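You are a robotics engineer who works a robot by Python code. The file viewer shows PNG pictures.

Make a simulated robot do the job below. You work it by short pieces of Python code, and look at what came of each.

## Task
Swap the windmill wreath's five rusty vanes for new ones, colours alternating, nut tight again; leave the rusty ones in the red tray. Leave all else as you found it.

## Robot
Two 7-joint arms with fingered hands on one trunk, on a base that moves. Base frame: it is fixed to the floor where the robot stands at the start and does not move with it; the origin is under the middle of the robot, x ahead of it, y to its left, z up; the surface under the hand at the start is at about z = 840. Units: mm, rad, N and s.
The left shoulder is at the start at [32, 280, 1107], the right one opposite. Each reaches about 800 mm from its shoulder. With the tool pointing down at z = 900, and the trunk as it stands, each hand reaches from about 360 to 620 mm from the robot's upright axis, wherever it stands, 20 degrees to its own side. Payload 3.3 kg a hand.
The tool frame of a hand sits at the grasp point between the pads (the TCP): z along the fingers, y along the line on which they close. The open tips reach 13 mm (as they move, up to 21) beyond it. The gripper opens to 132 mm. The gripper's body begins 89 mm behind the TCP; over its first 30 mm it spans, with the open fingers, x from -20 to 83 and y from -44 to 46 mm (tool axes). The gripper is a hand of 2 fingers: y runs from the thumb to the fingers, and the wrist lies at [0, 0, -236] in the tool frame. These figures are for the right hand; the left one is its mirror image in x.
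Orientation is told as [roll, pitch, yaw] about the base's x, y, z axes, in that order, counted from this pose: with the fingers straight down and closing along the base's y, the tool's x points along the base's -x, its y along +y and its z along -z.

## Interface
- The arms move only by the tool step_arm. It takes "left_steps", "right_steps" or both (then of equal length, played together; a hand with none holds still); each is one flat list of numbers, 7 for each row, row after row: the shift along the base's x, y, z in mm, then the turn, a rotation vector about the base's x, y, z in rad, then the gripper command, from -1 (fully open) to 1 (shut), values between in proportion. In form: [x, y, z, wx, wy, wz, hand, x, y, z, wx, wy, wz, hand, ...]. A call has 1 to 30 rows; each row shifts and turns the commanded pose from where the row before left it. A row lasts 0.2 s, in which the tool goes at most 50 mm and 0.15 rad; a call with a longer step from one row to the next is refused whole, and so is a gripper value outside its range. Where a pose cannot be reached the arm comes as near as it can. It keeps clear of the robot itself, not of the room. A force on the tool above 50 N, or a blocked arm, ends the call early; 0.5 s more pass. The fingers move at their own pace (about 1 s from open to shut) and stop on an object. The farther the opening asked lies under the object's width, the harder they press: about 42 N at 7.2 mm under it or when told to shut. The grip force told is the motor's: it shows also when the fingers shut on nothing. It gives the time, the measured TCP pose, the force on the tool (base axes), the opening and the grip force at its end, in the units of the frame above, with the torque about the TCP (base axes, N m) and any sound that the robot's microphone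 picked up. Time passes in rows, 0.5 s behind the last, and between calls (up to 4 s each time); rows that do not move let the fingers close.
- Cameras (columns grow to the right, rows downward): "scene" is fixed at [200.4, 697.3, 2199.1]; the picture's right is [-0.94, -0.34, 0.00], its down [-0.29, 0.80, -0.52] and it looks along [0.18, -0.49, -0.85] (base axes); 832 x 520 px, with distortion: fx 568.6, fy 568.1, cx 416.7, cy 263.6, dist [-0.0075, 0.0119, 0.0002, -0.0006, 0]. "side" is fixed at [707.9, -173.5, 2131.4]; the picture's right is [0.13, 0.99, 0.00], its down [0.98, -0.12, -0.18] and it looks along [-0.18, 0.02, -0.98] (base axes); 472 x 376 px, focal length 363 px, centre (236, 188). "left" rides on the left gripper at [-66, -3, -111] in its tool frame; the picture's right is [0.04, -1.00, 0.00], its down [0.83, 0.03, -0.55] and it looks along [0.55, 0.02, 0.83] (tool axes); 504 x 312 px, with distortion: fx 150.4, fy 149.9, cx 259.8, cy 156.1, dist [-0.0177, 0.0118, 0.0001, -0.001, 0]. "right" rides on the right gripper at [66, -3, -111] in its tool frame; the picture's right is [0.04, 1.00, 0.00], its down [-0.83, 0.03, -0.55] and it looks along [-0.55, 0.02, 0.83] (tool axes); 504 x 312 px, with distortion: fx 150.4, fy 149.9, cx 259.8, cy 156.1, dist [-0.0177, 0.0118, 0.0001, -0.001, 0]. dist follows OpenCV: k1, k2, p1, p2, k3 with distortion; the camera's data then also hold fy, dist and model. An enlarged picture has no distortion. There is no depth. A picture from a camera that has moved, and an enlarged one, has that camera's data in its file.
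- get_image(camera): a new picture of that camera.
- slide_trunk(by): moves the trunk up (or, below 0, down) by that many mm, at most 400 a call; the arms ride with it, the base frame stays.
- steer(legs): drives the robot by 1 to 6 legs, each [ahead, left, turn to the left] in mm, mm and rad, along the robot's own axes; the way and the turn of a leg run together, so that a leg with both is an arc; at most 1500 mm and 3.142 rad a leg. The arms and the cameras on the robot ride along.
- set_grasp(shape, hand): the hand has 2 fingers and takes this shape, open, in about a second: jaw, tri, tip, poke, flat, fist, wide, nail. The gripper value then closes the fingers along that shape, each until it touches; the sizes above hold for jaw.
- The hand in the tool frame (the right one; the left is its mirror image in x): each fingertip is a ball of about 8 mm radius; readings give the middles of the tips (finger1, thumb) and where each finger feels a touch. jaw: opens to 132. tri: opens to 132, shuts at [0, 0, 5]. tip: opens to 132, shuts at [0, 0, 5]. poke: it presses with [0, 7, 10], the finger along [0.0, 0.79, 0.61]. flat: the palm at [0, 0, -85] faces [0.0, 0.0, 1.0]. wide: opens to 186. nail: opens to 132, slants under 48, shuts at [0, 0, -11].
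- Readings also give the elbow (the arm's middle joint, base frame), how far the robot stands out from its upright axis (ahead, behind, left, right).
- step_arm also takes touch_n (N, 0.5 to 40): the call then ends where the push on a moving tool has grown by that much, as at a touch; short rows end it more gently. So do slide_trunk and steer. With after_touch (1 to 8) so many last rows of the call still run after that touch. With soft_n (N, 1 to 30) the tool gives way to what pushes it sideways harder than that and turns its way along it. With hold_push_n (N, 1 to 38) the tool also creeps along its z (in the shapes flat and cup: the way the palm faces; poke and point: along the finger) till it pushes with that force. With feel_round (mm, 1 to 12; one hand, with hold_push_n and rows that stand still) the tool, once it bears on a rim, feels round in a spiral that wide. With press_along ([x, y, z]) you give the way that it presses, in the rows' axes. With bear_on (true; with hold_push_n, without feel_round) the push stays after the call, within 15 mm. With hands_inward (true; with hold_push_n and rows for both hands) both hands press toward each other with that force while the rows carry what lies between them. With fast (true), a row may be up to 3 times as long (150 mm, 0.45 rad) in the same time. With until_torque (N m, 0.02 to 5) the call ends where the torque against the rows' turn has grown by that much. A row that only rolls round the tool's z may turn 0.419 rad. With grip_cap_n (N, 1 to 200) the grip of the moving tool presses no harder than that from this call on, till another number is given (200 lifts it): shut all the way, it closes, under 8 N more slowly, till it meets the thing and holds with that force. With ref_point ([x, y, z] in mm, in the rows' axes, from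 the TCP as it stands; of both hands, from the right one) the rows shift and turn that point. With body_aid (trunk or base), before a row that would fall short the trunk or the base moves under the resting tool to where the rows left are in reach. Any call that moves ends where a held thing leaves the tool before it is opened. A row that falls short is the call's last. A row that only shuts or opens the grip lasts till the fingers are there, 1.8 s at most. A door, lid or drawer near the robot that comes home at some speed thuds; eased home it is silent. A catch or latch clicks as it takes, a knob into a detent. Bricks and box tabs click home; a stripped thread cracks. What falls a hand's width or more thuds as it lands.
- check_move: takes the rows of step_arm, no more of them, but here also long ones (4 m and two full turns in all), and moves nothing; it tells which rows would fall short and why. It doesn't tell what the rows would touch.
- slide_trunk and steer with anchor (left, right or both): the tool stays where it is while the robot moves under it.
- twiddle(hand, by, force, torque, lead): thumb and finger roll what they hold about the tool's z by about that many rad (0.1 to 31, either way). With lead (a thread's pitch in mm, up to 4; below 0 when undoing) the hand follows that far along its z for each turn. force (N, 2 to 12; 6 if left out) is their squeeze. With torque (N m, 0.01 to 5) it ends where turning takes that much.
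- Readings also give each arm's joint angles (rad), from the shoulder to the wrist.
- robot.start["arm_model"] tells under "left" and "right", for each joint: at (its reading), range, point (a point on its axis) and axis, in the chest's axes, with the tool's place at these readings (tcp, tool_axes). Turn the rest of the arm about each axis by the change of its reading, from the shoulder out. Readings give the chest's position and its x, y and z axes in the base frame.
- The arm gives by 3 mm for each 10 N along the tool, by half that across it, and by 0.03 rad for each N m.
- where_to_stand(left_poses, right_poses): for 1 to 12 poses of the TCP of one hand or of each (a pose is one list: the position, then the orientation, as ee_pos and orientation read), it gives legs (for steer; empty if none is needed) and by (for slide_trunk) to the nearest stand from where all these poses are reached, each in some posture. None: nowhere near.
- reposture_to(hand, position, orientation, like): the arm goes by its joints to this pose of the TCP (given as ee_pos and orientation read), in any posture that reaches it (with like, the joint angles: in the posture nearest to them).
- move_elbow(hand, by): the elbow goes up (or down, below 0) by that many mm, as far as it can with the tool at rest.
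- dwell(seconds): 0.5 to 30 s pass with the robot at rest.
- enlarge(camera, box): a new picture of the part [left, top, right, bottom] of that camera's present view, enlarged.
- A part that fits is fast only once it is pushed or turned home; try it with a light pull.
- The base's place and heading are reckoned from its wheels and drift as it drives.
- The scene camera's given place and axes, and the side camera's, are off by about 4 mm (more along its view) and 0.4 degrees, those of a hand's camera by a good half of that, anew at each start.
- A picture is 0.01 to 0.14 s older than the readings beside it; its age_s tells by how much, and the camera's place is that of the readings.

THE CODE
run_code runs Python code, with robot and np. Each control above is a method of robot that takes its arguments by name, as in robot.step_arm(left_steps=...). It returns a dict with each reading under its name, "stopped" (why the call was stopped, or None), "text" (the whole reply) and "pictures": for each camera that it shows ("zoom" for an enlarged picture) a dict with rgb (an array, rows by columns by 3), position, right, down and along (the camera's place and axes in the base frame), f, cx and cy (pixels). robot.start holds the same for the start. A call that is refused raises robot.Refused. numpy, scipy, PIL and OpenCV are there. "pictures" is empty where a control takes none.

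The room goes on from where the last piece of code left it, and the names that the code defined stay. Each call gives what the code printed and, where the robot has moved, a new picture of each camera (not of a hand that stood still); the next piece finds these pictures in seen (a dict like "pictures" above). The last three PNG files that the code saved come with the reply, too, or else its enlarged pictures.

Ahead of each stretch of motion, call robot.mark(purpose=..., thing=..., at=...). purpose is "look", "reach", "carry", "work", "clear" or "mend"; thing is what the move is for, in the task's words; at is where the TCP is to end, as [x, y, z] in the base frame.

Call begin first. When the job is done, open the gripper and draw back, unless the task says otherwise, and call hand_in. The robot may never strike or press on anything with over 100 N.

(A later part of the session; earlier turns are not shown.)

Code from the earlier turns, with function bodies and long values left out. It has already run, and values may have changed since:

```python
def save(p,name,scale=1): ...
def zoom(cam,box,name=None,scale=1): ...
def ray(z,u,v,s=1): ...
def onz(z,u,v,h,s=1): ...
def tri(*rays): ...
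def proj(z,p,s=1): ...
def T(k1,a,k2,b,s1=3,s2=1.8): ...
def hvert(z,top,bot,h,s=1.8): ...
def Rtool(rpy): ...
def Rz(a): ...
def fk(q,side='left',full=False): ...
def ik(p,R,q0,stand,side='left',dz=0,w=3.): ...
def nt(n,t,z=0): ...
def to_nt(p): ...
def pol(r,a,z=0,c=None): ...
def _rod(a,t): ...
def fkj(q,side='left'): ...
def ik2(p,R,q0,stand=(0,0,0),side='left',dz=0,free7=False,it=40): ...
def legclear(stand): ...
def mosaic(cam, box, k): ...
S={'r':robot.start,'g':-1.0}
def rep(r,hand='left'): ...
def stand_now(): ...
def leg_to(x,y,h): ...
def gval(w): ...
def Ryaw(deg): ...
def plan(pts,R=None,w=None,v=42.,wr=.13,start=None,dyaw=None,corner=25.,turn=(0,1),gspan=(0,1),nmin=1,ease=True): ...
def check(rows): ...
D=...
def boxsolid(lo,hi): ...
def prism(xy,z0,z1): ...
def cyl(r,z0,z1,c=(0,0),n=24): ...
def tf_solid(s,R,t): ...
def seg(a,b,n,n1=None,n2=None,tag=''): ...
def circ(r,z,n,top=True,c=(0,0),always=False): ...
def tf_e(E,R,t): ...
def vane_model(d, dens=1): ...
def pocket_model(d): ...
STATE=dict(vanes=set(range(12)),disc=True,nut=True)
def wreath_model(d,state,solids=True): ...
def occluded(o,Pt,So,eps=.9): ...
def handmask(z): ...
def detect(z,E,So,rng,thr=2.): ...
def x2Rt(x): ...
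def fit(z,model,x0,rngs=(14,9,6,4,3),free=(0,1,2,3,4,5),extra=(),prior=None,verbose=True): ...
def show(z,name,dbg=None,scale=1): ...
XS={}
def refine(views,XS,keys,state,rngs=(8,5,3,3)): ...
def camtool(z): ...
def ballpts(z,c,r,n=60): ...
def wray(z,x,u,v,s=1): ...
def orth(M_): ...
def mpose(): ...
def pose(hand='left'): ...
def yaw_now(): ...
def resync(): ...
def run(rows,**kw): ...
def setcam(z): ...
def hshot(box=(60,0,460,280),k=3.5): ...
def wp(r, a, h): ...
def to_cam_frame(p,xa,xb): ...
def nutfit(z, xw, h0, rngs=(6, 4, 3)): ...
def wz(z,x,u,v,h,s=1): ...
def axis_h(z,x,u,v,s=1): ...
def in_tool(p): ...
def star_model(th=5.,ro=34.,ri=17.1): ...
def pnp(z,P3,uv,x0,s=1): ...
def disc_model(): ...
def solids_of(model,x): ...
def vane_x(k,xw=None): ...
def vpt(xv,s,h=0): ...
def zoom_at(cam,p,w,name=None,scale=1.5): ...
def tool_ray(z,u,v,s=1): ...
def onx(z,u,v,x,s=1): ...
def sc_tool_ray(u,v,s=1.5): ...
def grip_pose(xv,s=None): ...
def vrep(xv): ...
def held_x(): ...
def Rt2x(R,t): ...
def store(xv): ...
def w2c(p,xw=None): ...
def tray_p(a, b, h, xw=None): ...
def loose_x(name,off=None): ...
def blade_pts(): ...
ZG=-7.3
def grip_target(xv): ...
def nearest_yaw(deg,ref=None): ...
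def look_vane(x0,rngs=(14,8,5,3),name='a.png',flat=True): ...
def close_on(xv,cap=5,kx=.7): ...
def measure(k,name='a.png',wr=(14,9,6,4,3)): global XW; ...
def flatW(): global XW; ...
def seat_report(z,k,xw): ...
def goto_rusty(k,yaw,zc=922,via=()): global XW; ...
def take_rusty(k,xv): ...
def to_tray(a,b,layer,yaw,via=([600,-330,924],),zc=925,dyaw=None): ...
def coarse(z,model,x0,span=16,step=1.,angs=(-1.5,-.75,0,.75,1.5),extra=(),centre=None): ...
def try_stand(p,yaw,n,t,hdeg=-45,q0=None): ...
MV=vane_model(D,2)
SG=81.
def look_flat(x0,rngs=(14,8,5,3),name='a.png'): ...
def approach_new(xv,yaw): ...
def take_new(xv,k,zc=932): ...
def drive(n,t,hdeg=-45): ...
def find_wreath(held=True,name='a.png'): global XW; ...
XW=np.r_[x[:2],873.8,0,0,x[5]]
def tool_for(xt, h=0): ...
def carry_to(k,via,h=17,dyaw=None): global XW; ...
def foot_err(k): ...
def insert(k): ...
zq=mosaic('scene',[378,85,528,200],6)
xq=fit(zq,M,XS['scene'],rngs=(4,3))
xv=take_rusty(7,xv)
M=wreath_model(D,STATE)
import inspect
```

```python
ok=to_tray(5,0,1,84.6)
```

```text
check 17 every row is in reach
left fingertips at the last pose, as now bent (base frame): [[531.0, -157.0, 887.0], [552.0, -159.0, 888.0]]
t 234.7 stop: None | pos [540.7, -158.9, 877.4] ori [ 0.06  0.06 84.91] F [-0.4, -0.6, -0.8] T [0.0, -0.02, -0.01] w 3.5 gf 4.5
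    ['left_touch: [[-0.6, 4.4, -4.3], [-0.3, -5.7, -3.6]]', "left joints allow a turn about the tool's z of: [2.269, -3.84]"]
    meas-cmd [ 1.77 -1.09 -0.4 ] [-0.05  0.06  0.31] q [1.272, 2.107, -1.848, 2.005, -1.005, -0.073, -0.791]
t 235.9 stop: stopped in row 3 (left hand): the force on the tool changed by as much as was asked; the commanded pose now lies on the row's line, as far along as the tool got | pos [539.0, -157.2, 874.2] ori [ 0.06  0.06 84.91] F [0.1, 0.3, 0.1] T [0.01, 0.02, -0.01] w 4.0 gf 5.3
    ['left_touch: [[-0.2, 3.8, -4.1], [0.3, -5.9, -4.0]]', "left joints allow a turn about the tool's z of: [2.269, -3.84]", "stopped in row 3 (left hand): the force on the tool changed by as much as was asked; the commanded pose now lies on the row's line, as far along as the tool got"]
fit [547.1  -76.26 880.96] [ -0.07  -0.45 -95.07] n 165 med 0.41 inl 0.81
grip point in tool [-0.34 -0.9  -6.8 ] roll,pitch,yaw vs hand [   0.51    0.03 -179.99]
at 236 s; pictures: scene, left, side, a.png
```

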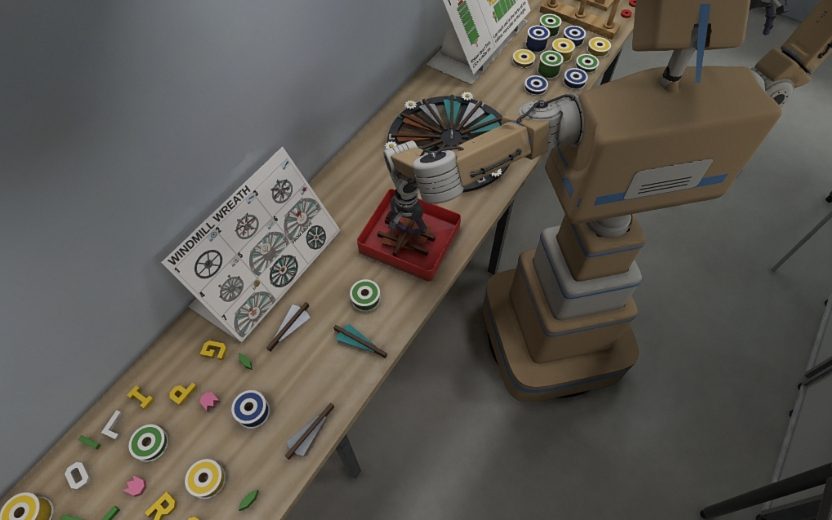

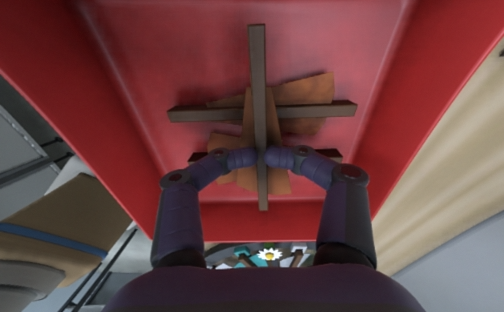

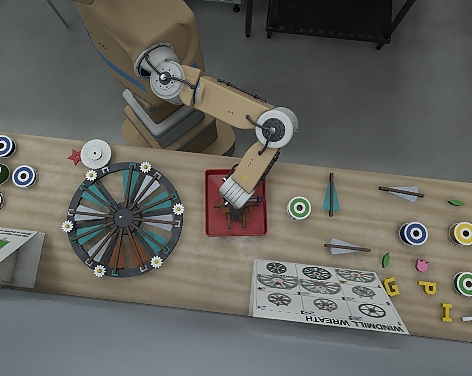

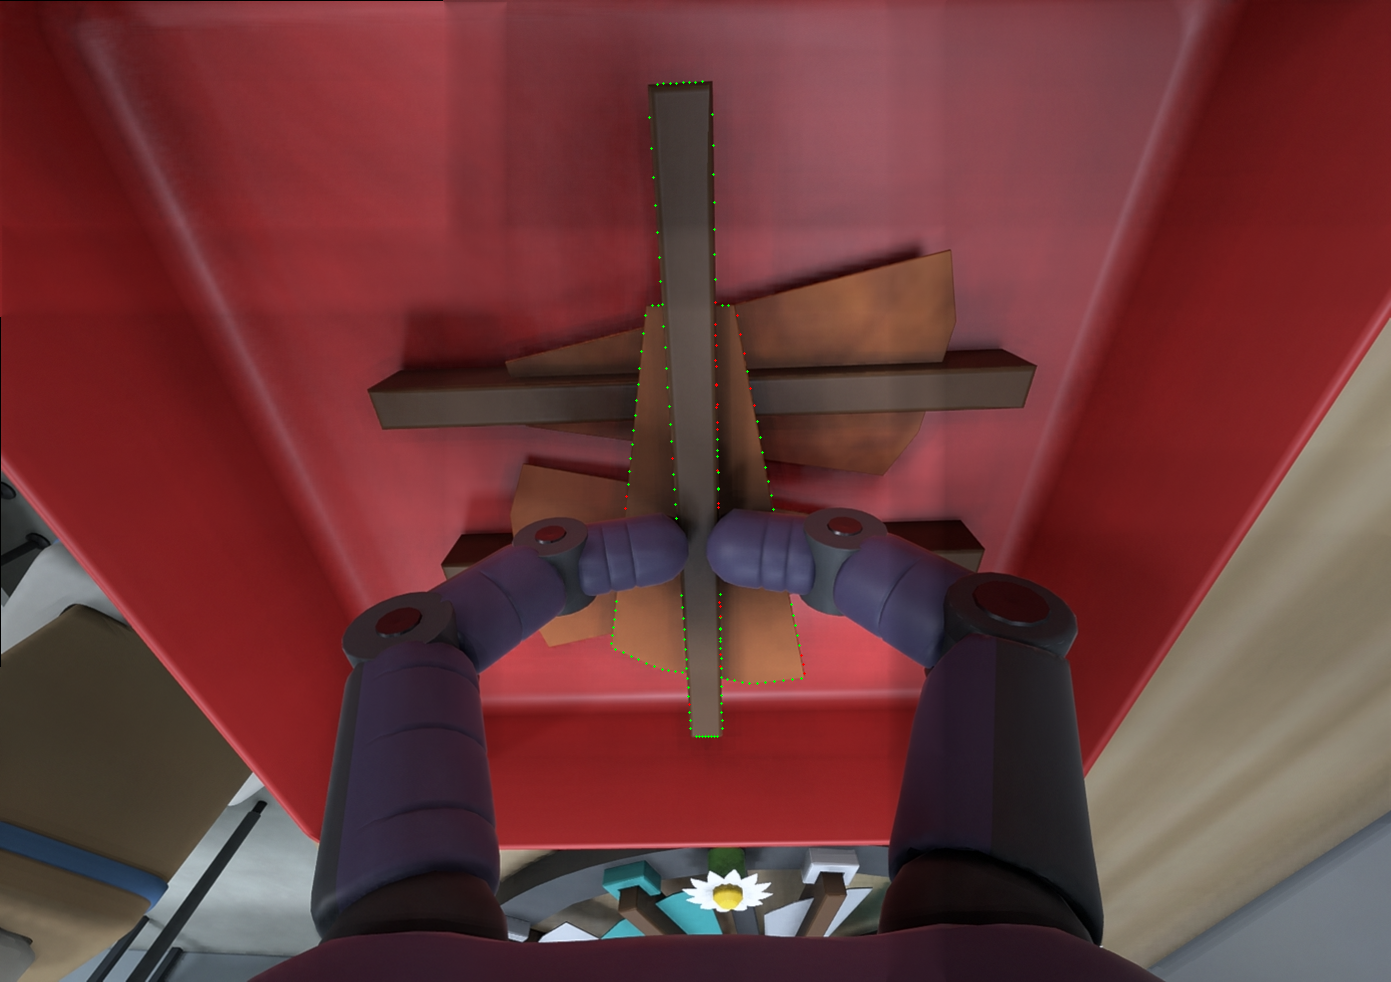

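```python
for nm in ('S2','TB','S3'):
    x=loose_x(nm);print(nm,x[:3],np.degrees(x[5]),to_nt(vpt(x,SG)))
print('hand nt',to_nt(S['cp']),'stand',stand_now(),to_nt(np.r_[stand_now()[:2],0]))
x=loose_x('S2');p=vpt(x,SG)+[0,0,ZG]
for n,t in [(-275,-35),(-275,20),(-275,60),(-275,100),(-260,60)]:
    print(n,t,[(o[1],o[2],np.round(o[0],2).tolist()) for o in try_stand(p,76.3,n,t)], legclear(n,t) if False else '')
z=zoom_at('side',p,130,None);
for nm in ('S2','TB','S3'):
    xx=loose_x(nm,off=np.zeros(3));xf=fit(z,MV,xx,rngs=(8,5,3),free=(0,1,5));print(nm,xf[:2]-xx[:2],np.degrees(xf[5]-xx[5]))
show(z,'a.png')
```

```text
S2 [752.24 283.56 858.  ] -103.73424304204678 [285.57 369.17]
TB [463.66 197.46 858.  ] -10.371492193738508 [106.16 303.81]
S3 [539.37 360.38 858.  ] 72.2619576719291 [ 67.29 556.34]
hand nt [180.76 -28.01] stand [   7.4  -413.2    -1.02] [-277.04 -400.24]
-275 -35 [(np.float64(0.0), np.float64(0.5), [0.79, 1.96, -1.38, 1.54, -0.97, 0.3, -1.09]), (np.float64(0.0), np.float64(0.53), [1.26, 1.83, -1.86, 1.41, -0.94, 0.19, -1.16])] 
-275 20 [(np.float64(0.0), np.float64(0.49), [0.66, 1.94, -1.21, 1.7, -0.97, 0.23, -0.9]), (np.float64(0.0), np.float64(0.49), [1.21, 1.79, -1.75, 1.56, -0.97, 0.09, -0.99])] 
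-275 60 [(np.float64(0.0), np.float64(0.49), [0.52, 1.91, -1.03, 1.79, -0.98, 0.19, -0.76]), (np.float64(0.0), np.float64(0.46), [1.14, 1.73, -1.65, 1.65, -1.0, 0.03, -0.87])] 
-275 100 [(np.float64(0.0), np.float64(0.45), [0.34, 1.87, -0.8, 1.85, -1.01, 0.15, -0.63]), (np.float64(0.0), np.float64(0.4), [1.15, 1.66, -1.6, 1.71, -1.06, -0.02, -0.75])] 
-260 60 [(np.float64(0.0), np.float64(0.49), [0.6, 1.94, -1.11, 1.86, -0.97, 0.16, -0.74]), (np.float64(0.0), np.float64(0.48), [1.16, 1.77, -1.69, 1.73, -0.99, 0.0, -0.84])] 
fit [751.09 290.3  858.  ] [   0.      0.   -103.94] n 178 med 0.16 inl 1.0
S2 [ 1.05 -1.85] -0.2087863158607031
fit [462.89 205.28 858.  ] [  0.     0.   -10.48] n 84 med 0.18 inl 1.0
TB [ 1.43 -0.77] -0.10379941864160529
fit [ -466.17 -1303.71   858.  ] [ 0.    0.   72.09] n 0 med nan inl nan
S3 [-1003.33 -1672.69] -0.1685580112554869
at 236 s; pictures: a.png
```

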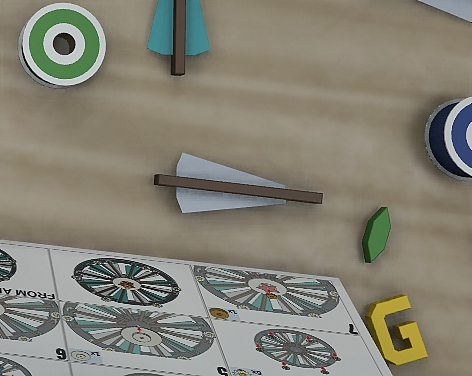

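```python
x=loose_x('S2');p=vpt(x,SG)+[0,0,ZG]
pe=nt(275,-5);pe=np.r_[pe[:2],938]
robot.mark(purpose='clear',thing='rusty vane',at=pe.tolist())
run([[0,0,0,0,0,0,gval(17)]])
rows=plan([S['cp']*[1,1,0]+[0,0,935],pe],Ryaw(76.3),corner=22,turn=(.35,1),v=34)
t=check(rows)
if 'every row' in t:
    r=run(rows)
    if not r['stopped']:
        robot.mark(purpose='reach',thing='new vane',at=p.tolist())
        drive(-275,-35)
        z=hshot(); xv=coarse(z,MV,loose_x('S2')); xv=fit(z,MV,xv,rngs=(8,5,3),free=(0,1,2,5));show(z,'a.png');print(xv[:3]-x[:3],yaw_now())
```

```text
t 236.9 stop: None | pos [540.8, -155.7, 873.5] ori [ 0.06  0.06 84.91] F [-0.7, -0.5, 0.6] T [0.01, -0.02, 0.01] w 15.8 gf 0.0
    ['left_mean force: [0.15, -0.35, -0.1]', "left joints allow a turn about the tool's z of: [2.269, -3.84]"]
    meas-cmd [ 1.8  1.5 -0.7] [0. 0. 0.] q [1.271, 2.103, -1.868, 1.995, -0.986, -0.077, -0.799]
check 7 every row is in reach
left fingertips at the last pose, as now bent (base frame): [[620.0, -153.0, 948.0], [653.0, -161.0, 948.0]]
t 238.8 stop: None | pos [637.5, -155.6, 938.0] ori [ 0.06  0.29 76.38] F [-0.2, 0.4, 0.3] T [-0.04, -0.01, 0.0] w 16.2 gf 0.1
    ["left joints allow a turn about the tool's z of: [2.094, -4.189]"]
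    meas-cmd [1.49 1.06 0.  ] [-0.26  0.12  0.08] q [1.058, 1.953, -1.435, 1.595, -1.208, 0.183, -1.105]
t 241.8 stop: None | pos [723.8, 194.5, 936.1] ori [-0.06  0.23 76.26] F [0.3, 0.2, 0.4] T [-0.01, 0.0, 0.01] w 16.2 gf 0.1
leg [-256.78  259.74   -0.  ] stand [ 96.1  -56.8   -1.02] [-273.35  -32.98]
coarse 1.0 5.0 0.0
fit [753.88 288.52 857.04] [   0.     0.  -103.9] n 196 med 0.22 inl 0.98
[ 1.64  4.96 -0.96] 76.26068253191256
at 242 s; pictures: scene, right, left, side, a.png
```

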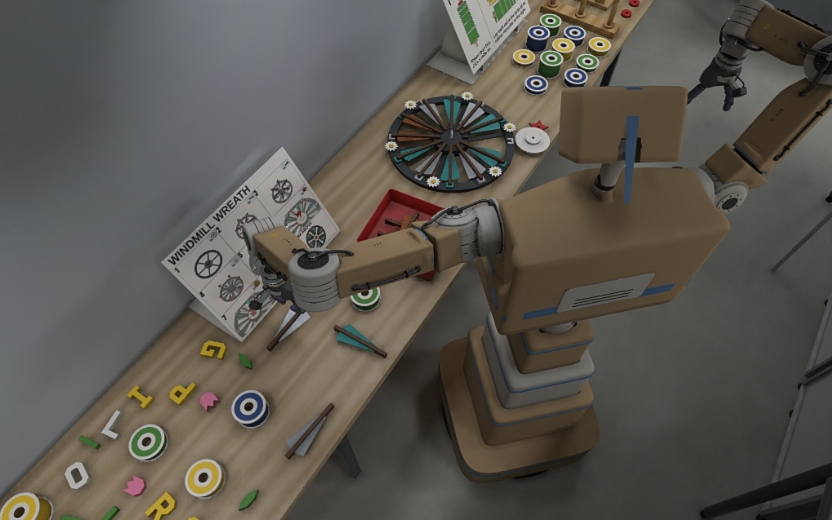

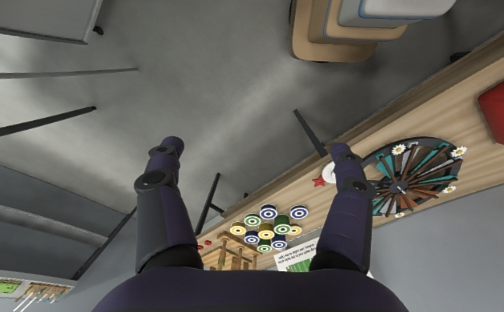

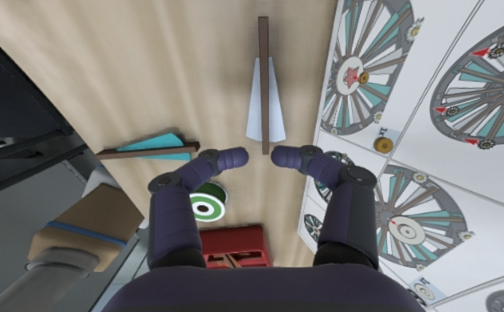

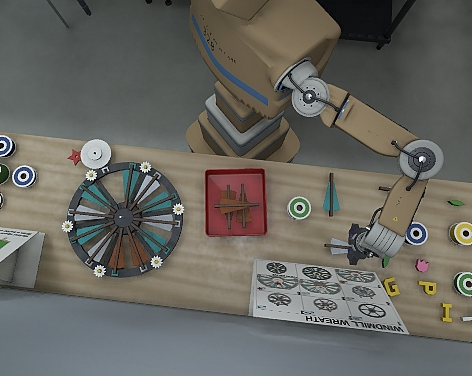

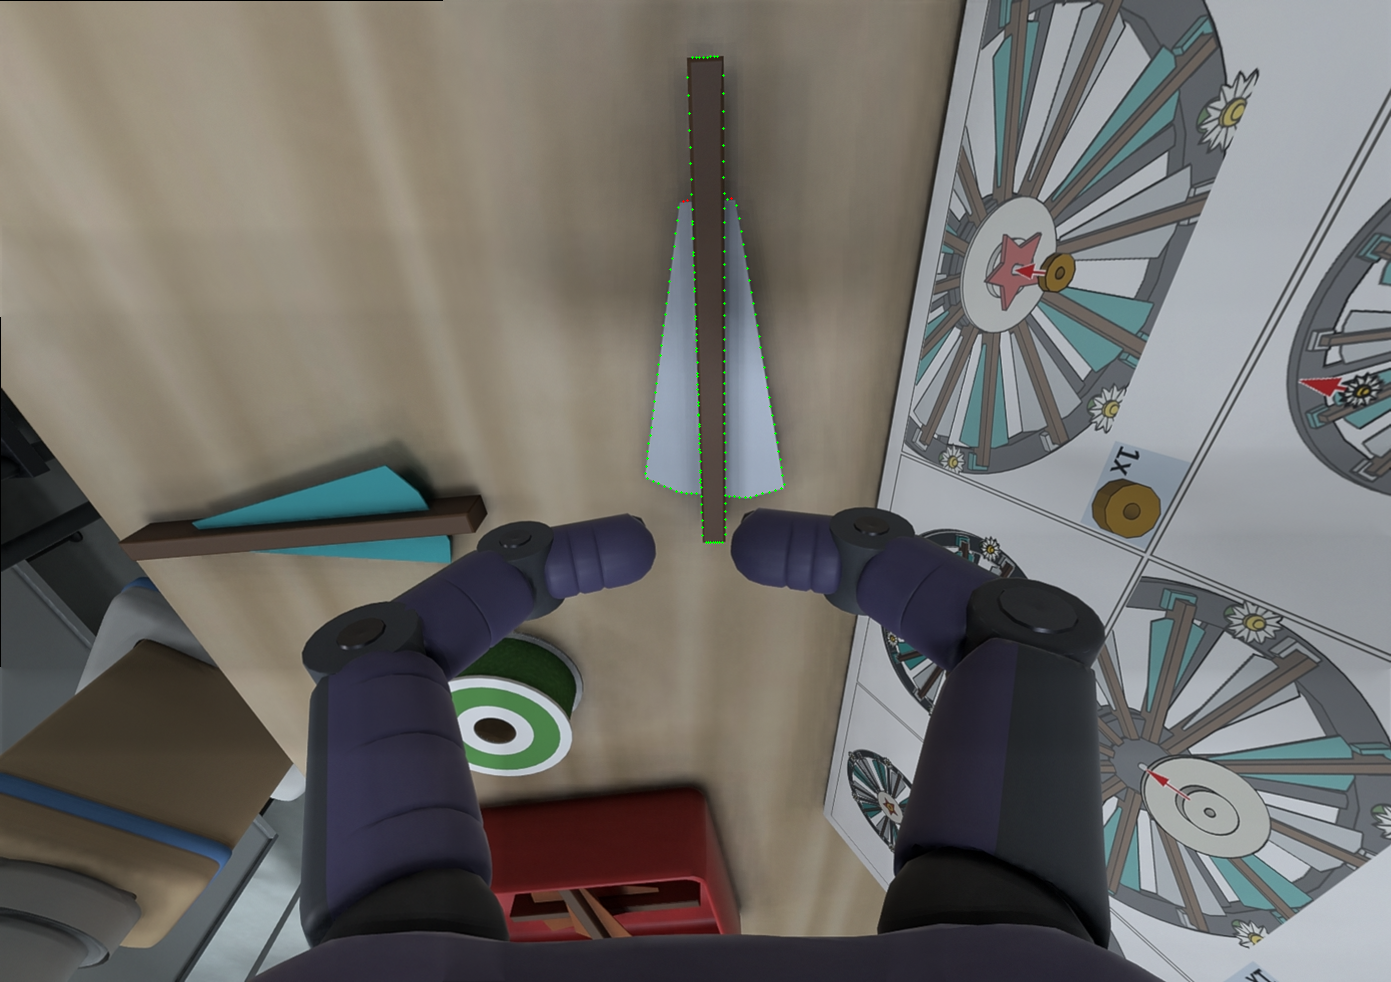

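```python
xv=approach_new(xv,76.3)
```

```text
check 5 every row is in reach
left fingertips at the last pose, as now bent (base frame): [[716.0, 214.0, 865.0], [749.0, 206.0, 865.0]]
t 243.2 stop: None | pos [731.5, 208.4, 853.2] ori [ 0.06  0.23 76.26] F [0.0, -0.4, 0.4] T [0.02, 0.01, -0.01] w 16.2 gf 0.1
    ["left joints allow a turn about the tool's z of: [1.92, -4.363]"]
    meas-cmd [-2.33 -1.63  0.46] [-0.21  0.11  0.16] q [1.025, 1.805, -1.763, 1.419, -0.852, 0.227, -1.107]
coarse 0.0 0.0 0.0
fit [754.24 288.45 857.64] [   0.      0.   -103.94] n 160 med 0.29 inl 0.94
grip point in tool [-0.01 -0.92 -4.9 ] roll,pitch,yaw vs hand [  0.04   0.15 179.86]
grip point in tool [ 0.14 -0.92 -5.34] roll,pitch,yaw vs hand [  0.3    0.7  179.84]
at 243 s; pictures: scene, left, side, a.png
```

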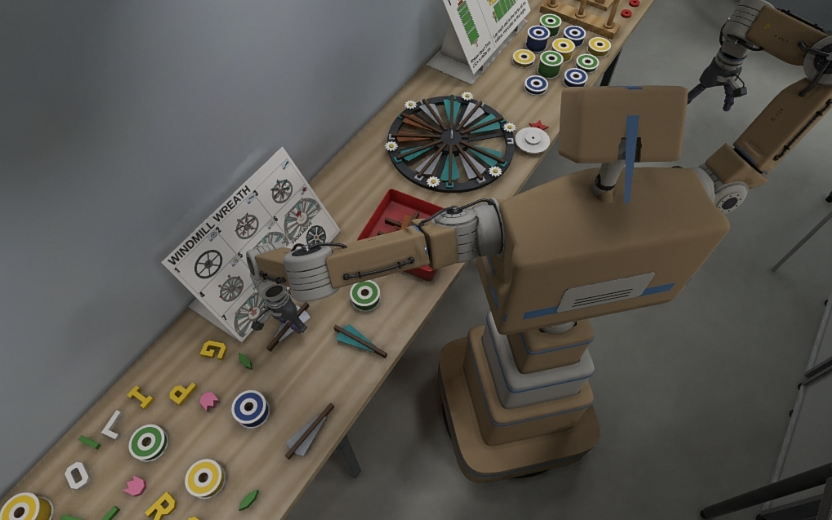

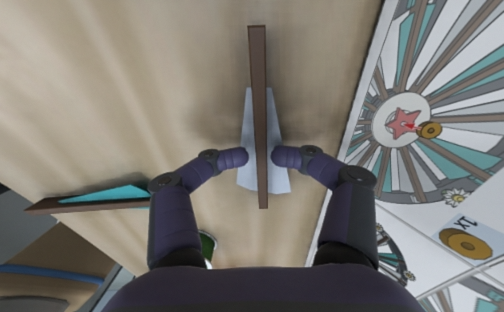

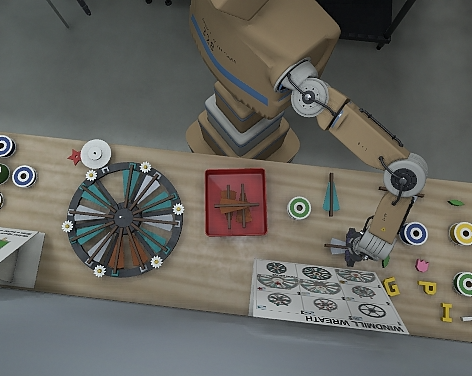

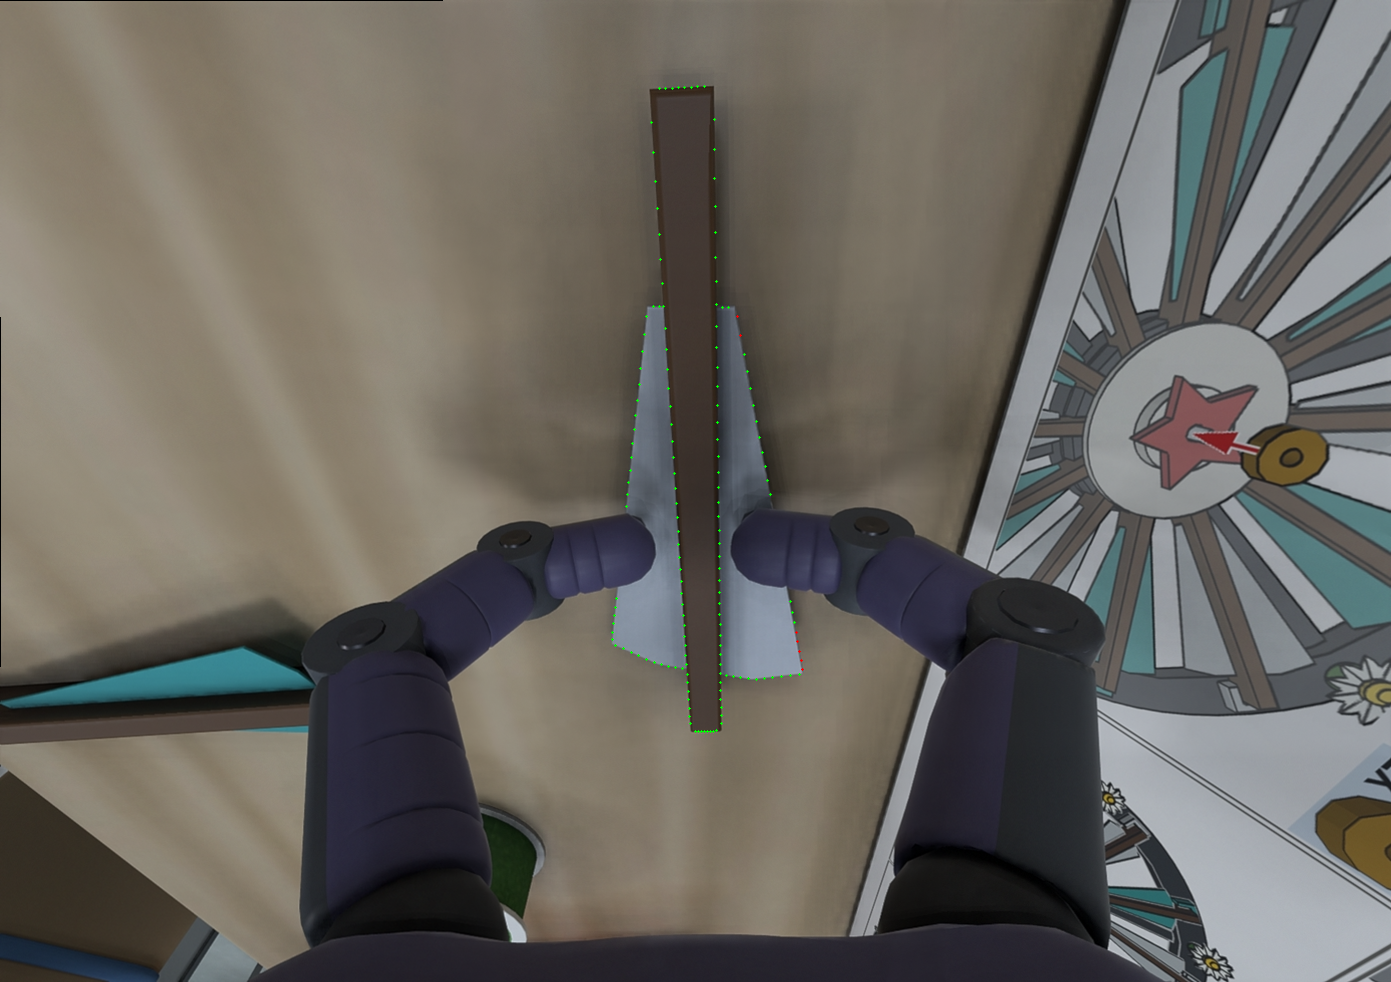

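```python
xv=take_new(xv,7)
```

```text
t 244.4 stop: None | pos [733.3, 210.0, 852.3] ori [-0.06  0.23 76.26] F [-0.6, -0.8, -0.5] T [-0.02, 0.01, -0.04] w 3.6 gf 4.9
    ['left_touch: [[0.7, 4.3, -3.7], [-1.0, -6.3, -3.8]]', "left joints allow a turn about the tool's z of: [1.92, -4.363]"]
    meas-cmd [-0.84  0.04  1.96] [-0.24 -0.    0.16] q [1.025, 1.801, -1.768, 1.419, -0.843, 0.225, -1.103]
fit [754.45 288.5  858.21] [   0.53   -0.26 -104.08] n 148 med 0.21 inl 0.96
grip point in tool [-0.12 -0.59 -7.06] roll,pitch,yaw vs hand [  0.12   0.58 179.82]
t 245.9 stop: None | pos [733.9, 208.9, 932.0] ori [-0.06  0.11 76.15] F [0.4, 0.4, 0.7] T [0.01, 0.02, -0.02] w 3.0 gf 5.0
    ['left_touch: [[0.1, 3.7, -4.1], [0.3, -5.7, -4.1]]', "left joints allow a turn about the tool's z of: [1.92, -4.189]"]
    meas-cmd [-0.24 -1.06  0.  ] [-0.12 -0.03  0.05] q [1.063, 1.937, -1.475, 1.504, -1.183, 0.206, -1.176]
fit [754.03 288.51 939.79] [   0.9     0.23 -103.95] n 148 med 0.2 inl 0.88
grip point in tool [-0.04 -0.37 -6.64] roll,pitch,yaw vs hand [ -0.44   0.82 179.95]
at 246 s; pictures: scene, left, side, a.png
```

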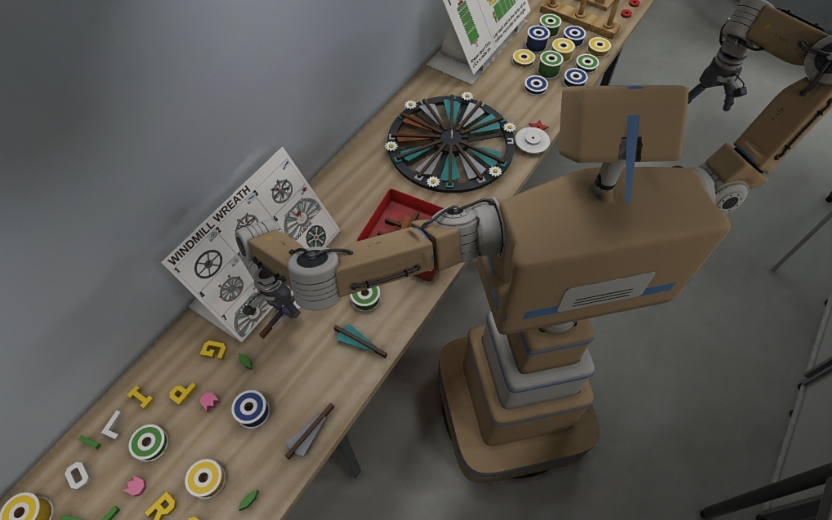

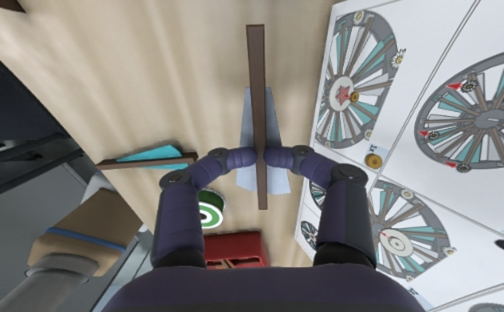

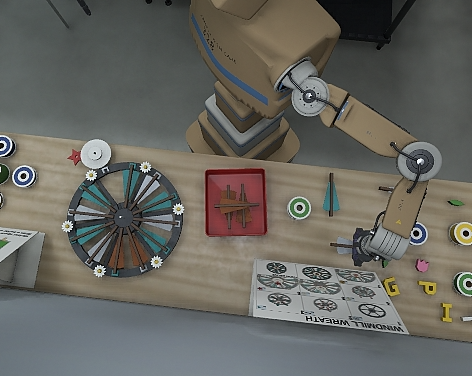

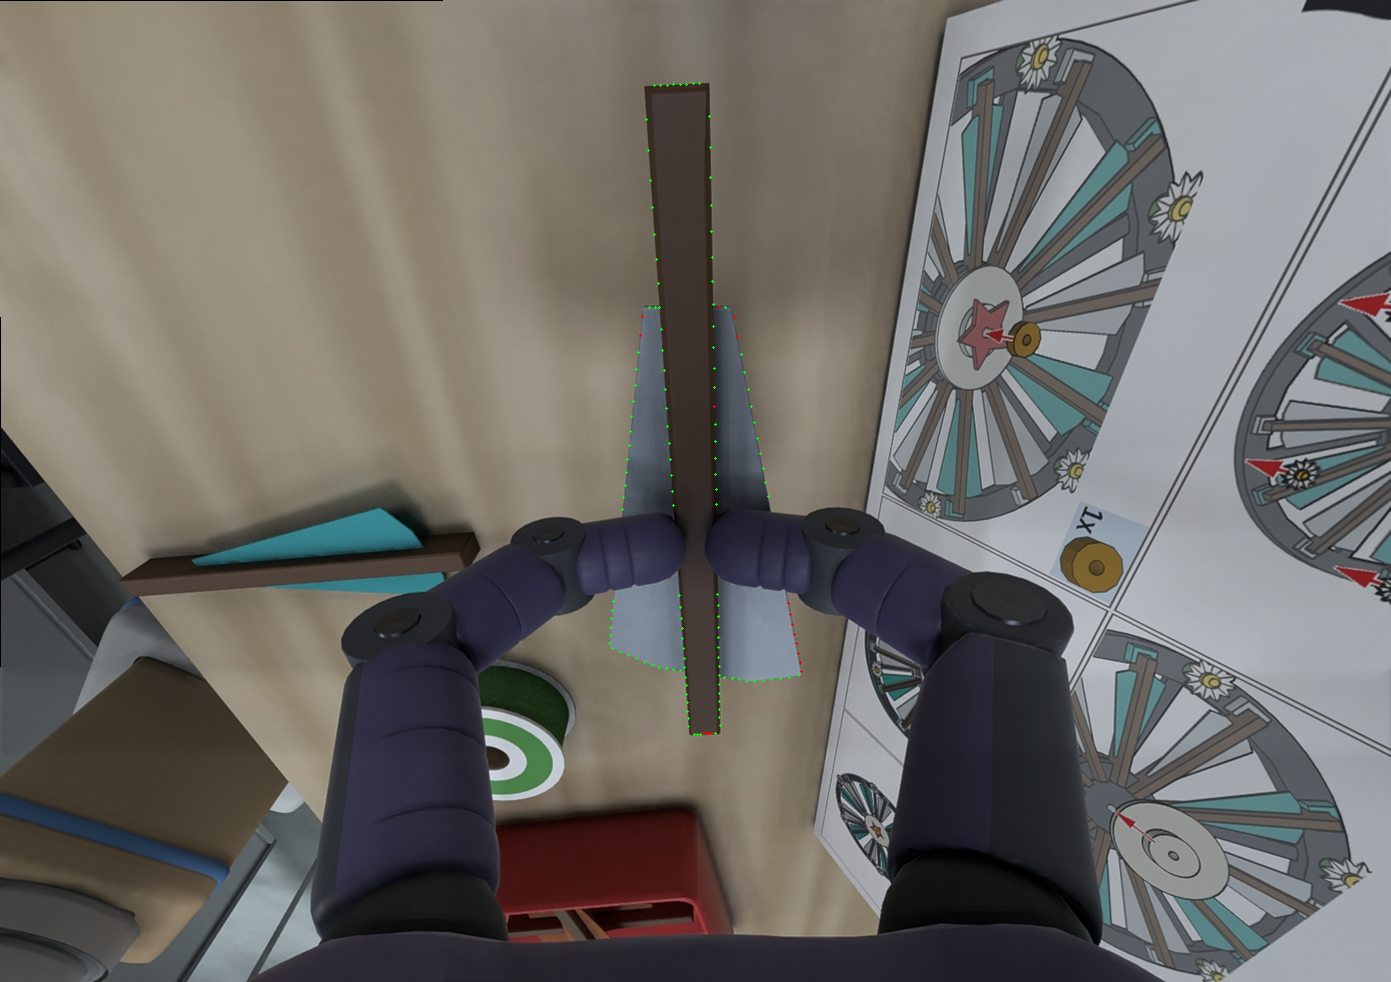

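```python
drive(-277,-398); find_wreath(); x=fit(S['z'],M,XW,rngs=(5,4,3,3),extra=solids_of(MV,held_x())); print(x[:3],np.degrees(x[3:])); XW=np.r_[x[:2],874.5,0,0,x[5]]; print(S['cp'],yaw_now())
```

```text
t 248.6 stop: None | pos [640.8, -152.7, 931.8] ori [ 0.06  0.11 76.15] F [-0.4, -0.2, -0.1] T [0.01, 0.01, 0.01] w 3.0 gf 5.0
    ['left_touch: [[-0.1, 4.3, -4.1], [0.0, -4.3, -3.7]]']
leg [ 255.63 -260.27    0.  ] stand [   1.3  -422.8    -1.02] [-280.75 -410.99]
fit [660.62 -74.1  939.22] [   0.73    0.49 -103.88] n 149 med 0.18 inl 0.93
grip point in tool [-0.06 -0.38 -6.59] roll,pitch,yaw vs hand [ -0.65   0.59 179.97]
coarse 0.0 2.0 0.6
fit [ 532.46 -551.11  872.99] [  0.    0.  -13.5] n 492 med 0.33 inl 0.79
fit [ 532.65 -550.88  872.96] [  0.08  -0.07 -13.43] n 494 med 0.32 inl 0.77
[ 532.65 -550.88  872.96] [  0.08  -0.07 -13.43]
[ 640.8 -152.7  931.8] 76.1460909728864
at 249 s; pictures: scene, right, left, side, a.png
```

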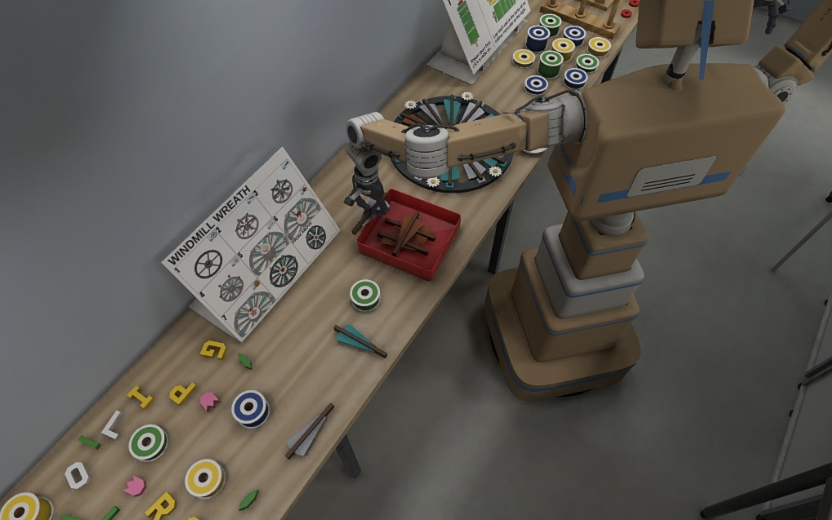

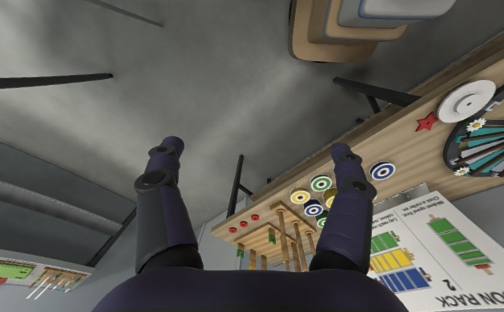

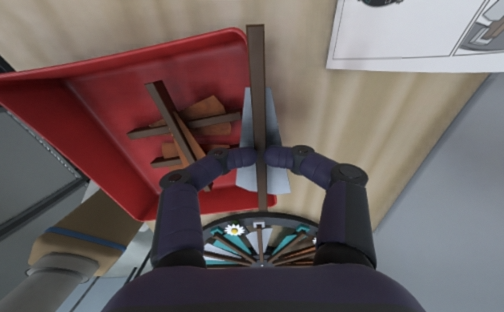

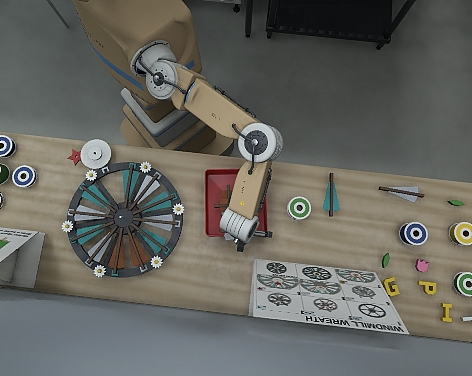

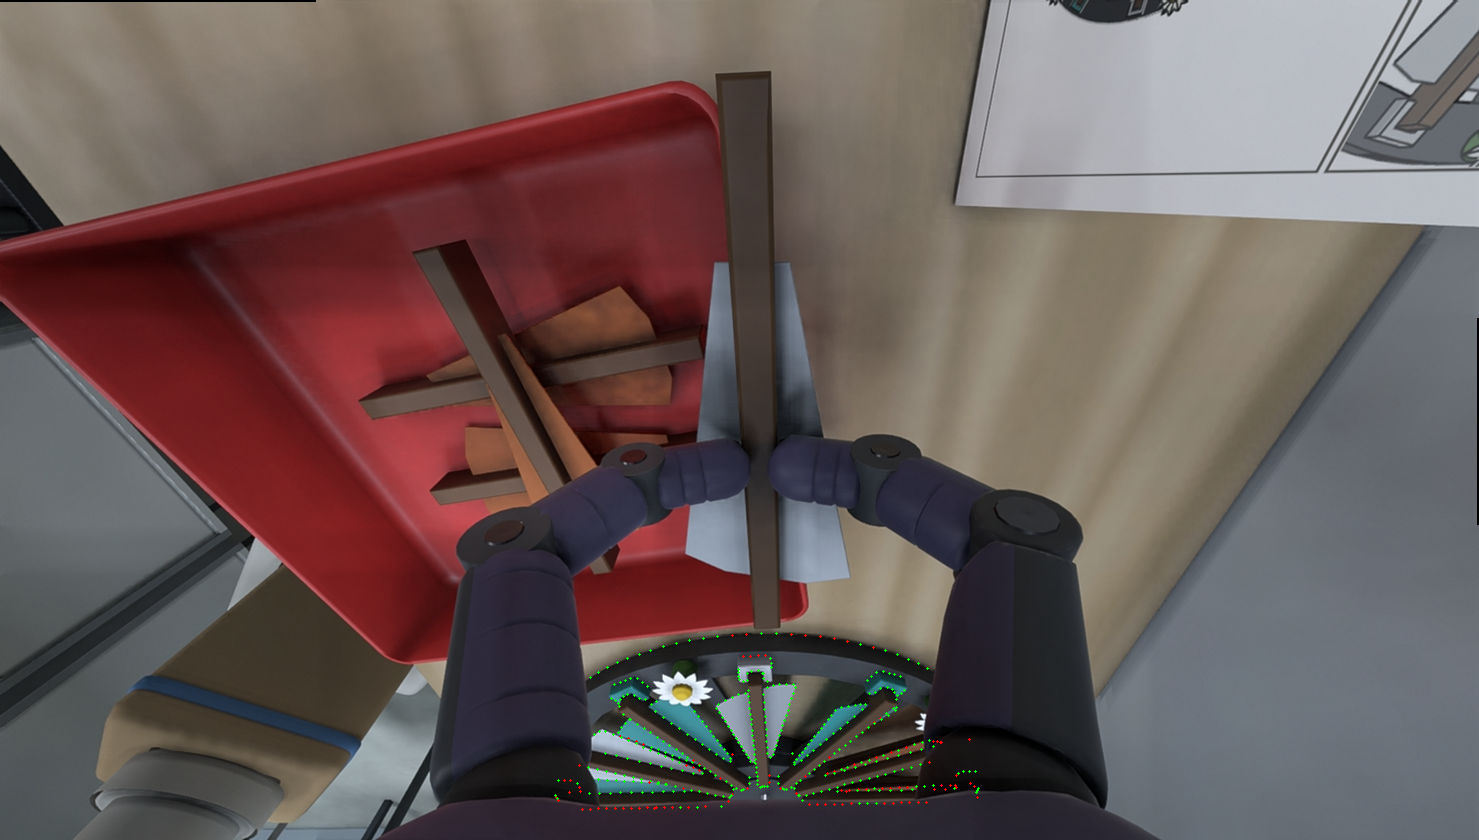

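```python
carry_to(7,[[600,-340,925]])
```

```text
check 17 every row is in reach
left fingertips at the last pose, as now bent (base frame): [[419.0, -573.0, 896.0], [425.0, -593.0, 897.0]]
t 254.1 stop: None | pos [421.3, -581.9, 885.7] ori [-0.17  0.57 16.62] F [0.4, -0.4, -0.7] T [0.0, 0.04, 0.0] w 2.8 gf 5.4
    ['left_touch: [[0.4, 4.5, -3.3], [-0.2, -5.4, -4.4]]', "left joints allow a turn about the tool's z of: [2.443, -3.665]"]
    meas-cmd [-0.72  1.7   0.79] [-0.16 -0.06  0.02] q [1.669, 0.672, -1.984, 1.885, -1.194, -0.045, -0.642]
coarse -2.0 -2.0 0.0
fit [ 531.95 -553.57  872.43] [  0.26   0.21 -13.56] n 325 med 0.38 inl 0.83
grip point in tool [ 0.11 -0.52 -6.59] roll,pitch,yaw vs hand [ -0.35   0.82 179.95]
foot off slot: inner [-1.31 -2.06] outer [-1.32 -1.76] | over the seat 19.3 18.4 | rpy [-0.05  0.36  0.11] vane med 0.2
at 254 s; pictures: scene, left, side, a.png
```

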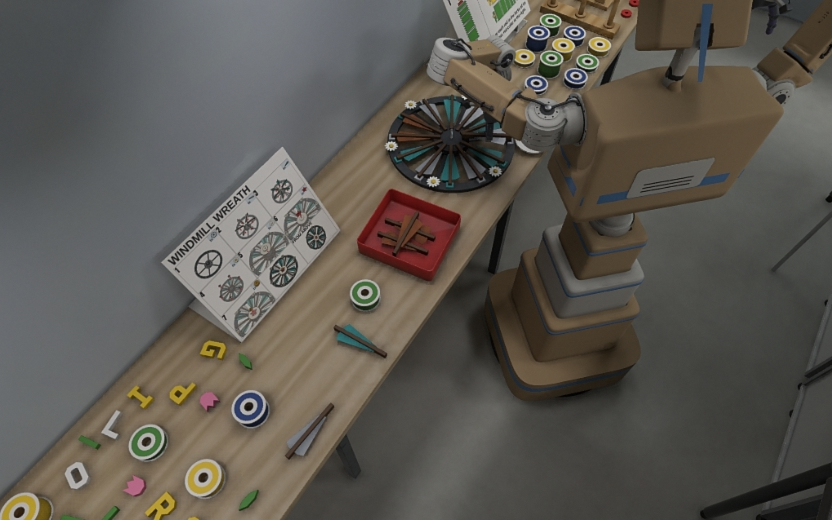

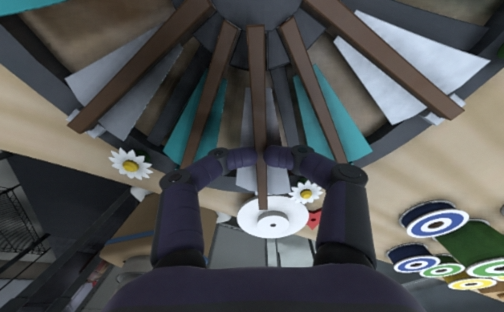

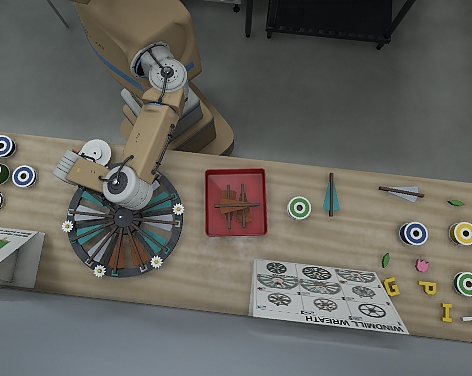

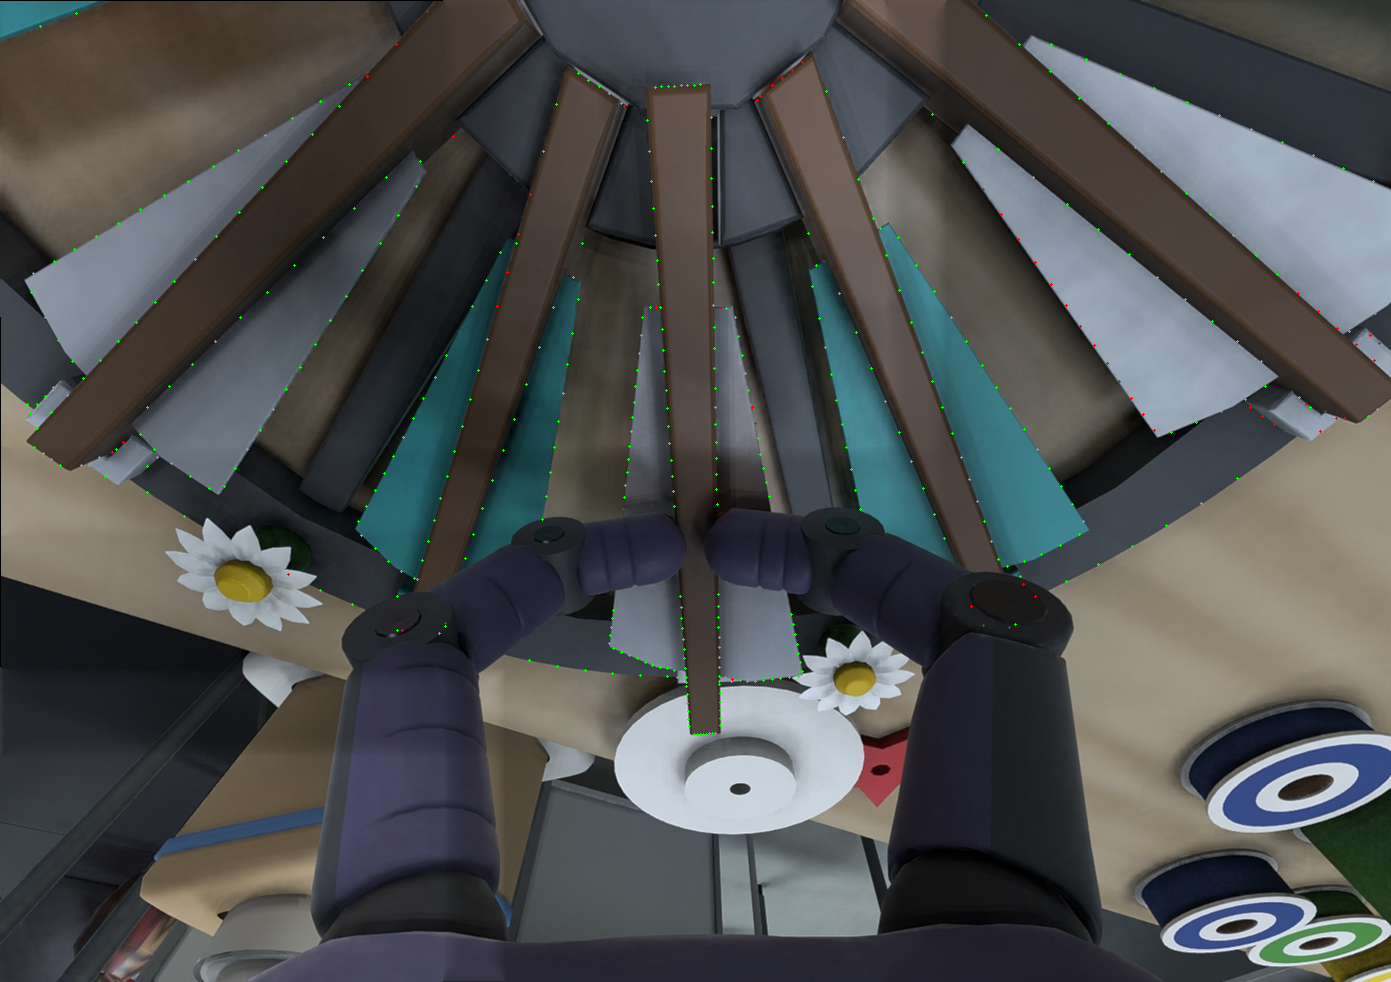

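```python
insert(7)
```

```text
t 254.8 stop: None | pos [420.9, -582.9, 879.0] ori [-0.11  1.09 16.62] F [-0.5, 0.0, 0.3] T [0.02, 0.03, 0.01] w 2.8 gf 4.9
    ['left_touch: [[-0.1, 4.1, -2.5], [0.4, -6.8, -3.8]]', "left joints allow a turn about the tool's z of: [2.443, -3.665]"]
    meas-cmd [-0.43  2.84  2.32] [-0.15  0.11  0.13] q [1.646, 0.665, -1.988, 1.859, -1.175, -0.051, -0.661]
fit [ 532.11 -553.77  872.94] [  0.22   0.01 -13.66] n 294 med 0.39 inl 0.82
grip point in tool [ 0.08 -0.52 -6.62] roll,pitch,yaw vs hand [ -0.37   0.83 179.96]
foot off slot: inner [ 0.08 -0.19] outer [0.08 0.08] | over the seat 10.2 10.7 | rpy [-0.16 -0.17  0.1 ] vane med 0.21
t 256.5 stop: stopped in row 5 (left hand): the force on the tool changed by as much as was asked; the commanded pose now lies on the row's line, as far along as the tool got | pos [421.3, -584.9, 867.7] ori [-0.23  1.09 16.62] F [0.3, 0.3, 1.8] T [0.03, -0.03, 0.0] w 2.9 gf 5.2
    ['left_touch: [[0.1, 4.0, -2.9], [0.2, -6.0, -4.1]]', "left joints allow a turn about the tool's z of: [2.443, -3.665]", "stopped in row 5 (left hand): the force on the tool changed by as much as was asked; the commanded pose now lies on the row's line, as far along as the tool got"]
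fit [ 532.25 -552.07  873.22] [ -0.02   0.14 -13.51] n 267 med 0.4 inl 0.74
grip point in tool [-0.16 -0.49 -7.05] roll,pitch,yaw vs hand [ -0.14   1.79 179.96]
foot off slot: inner [-0.06  0.35] outer [-0.08  0.62] | over the seat 2.4 0.1 | rpy [0.11 0.84 0.1 ] vane med 0.27
at 256 s; pictures: scene, left, side, a.png
```

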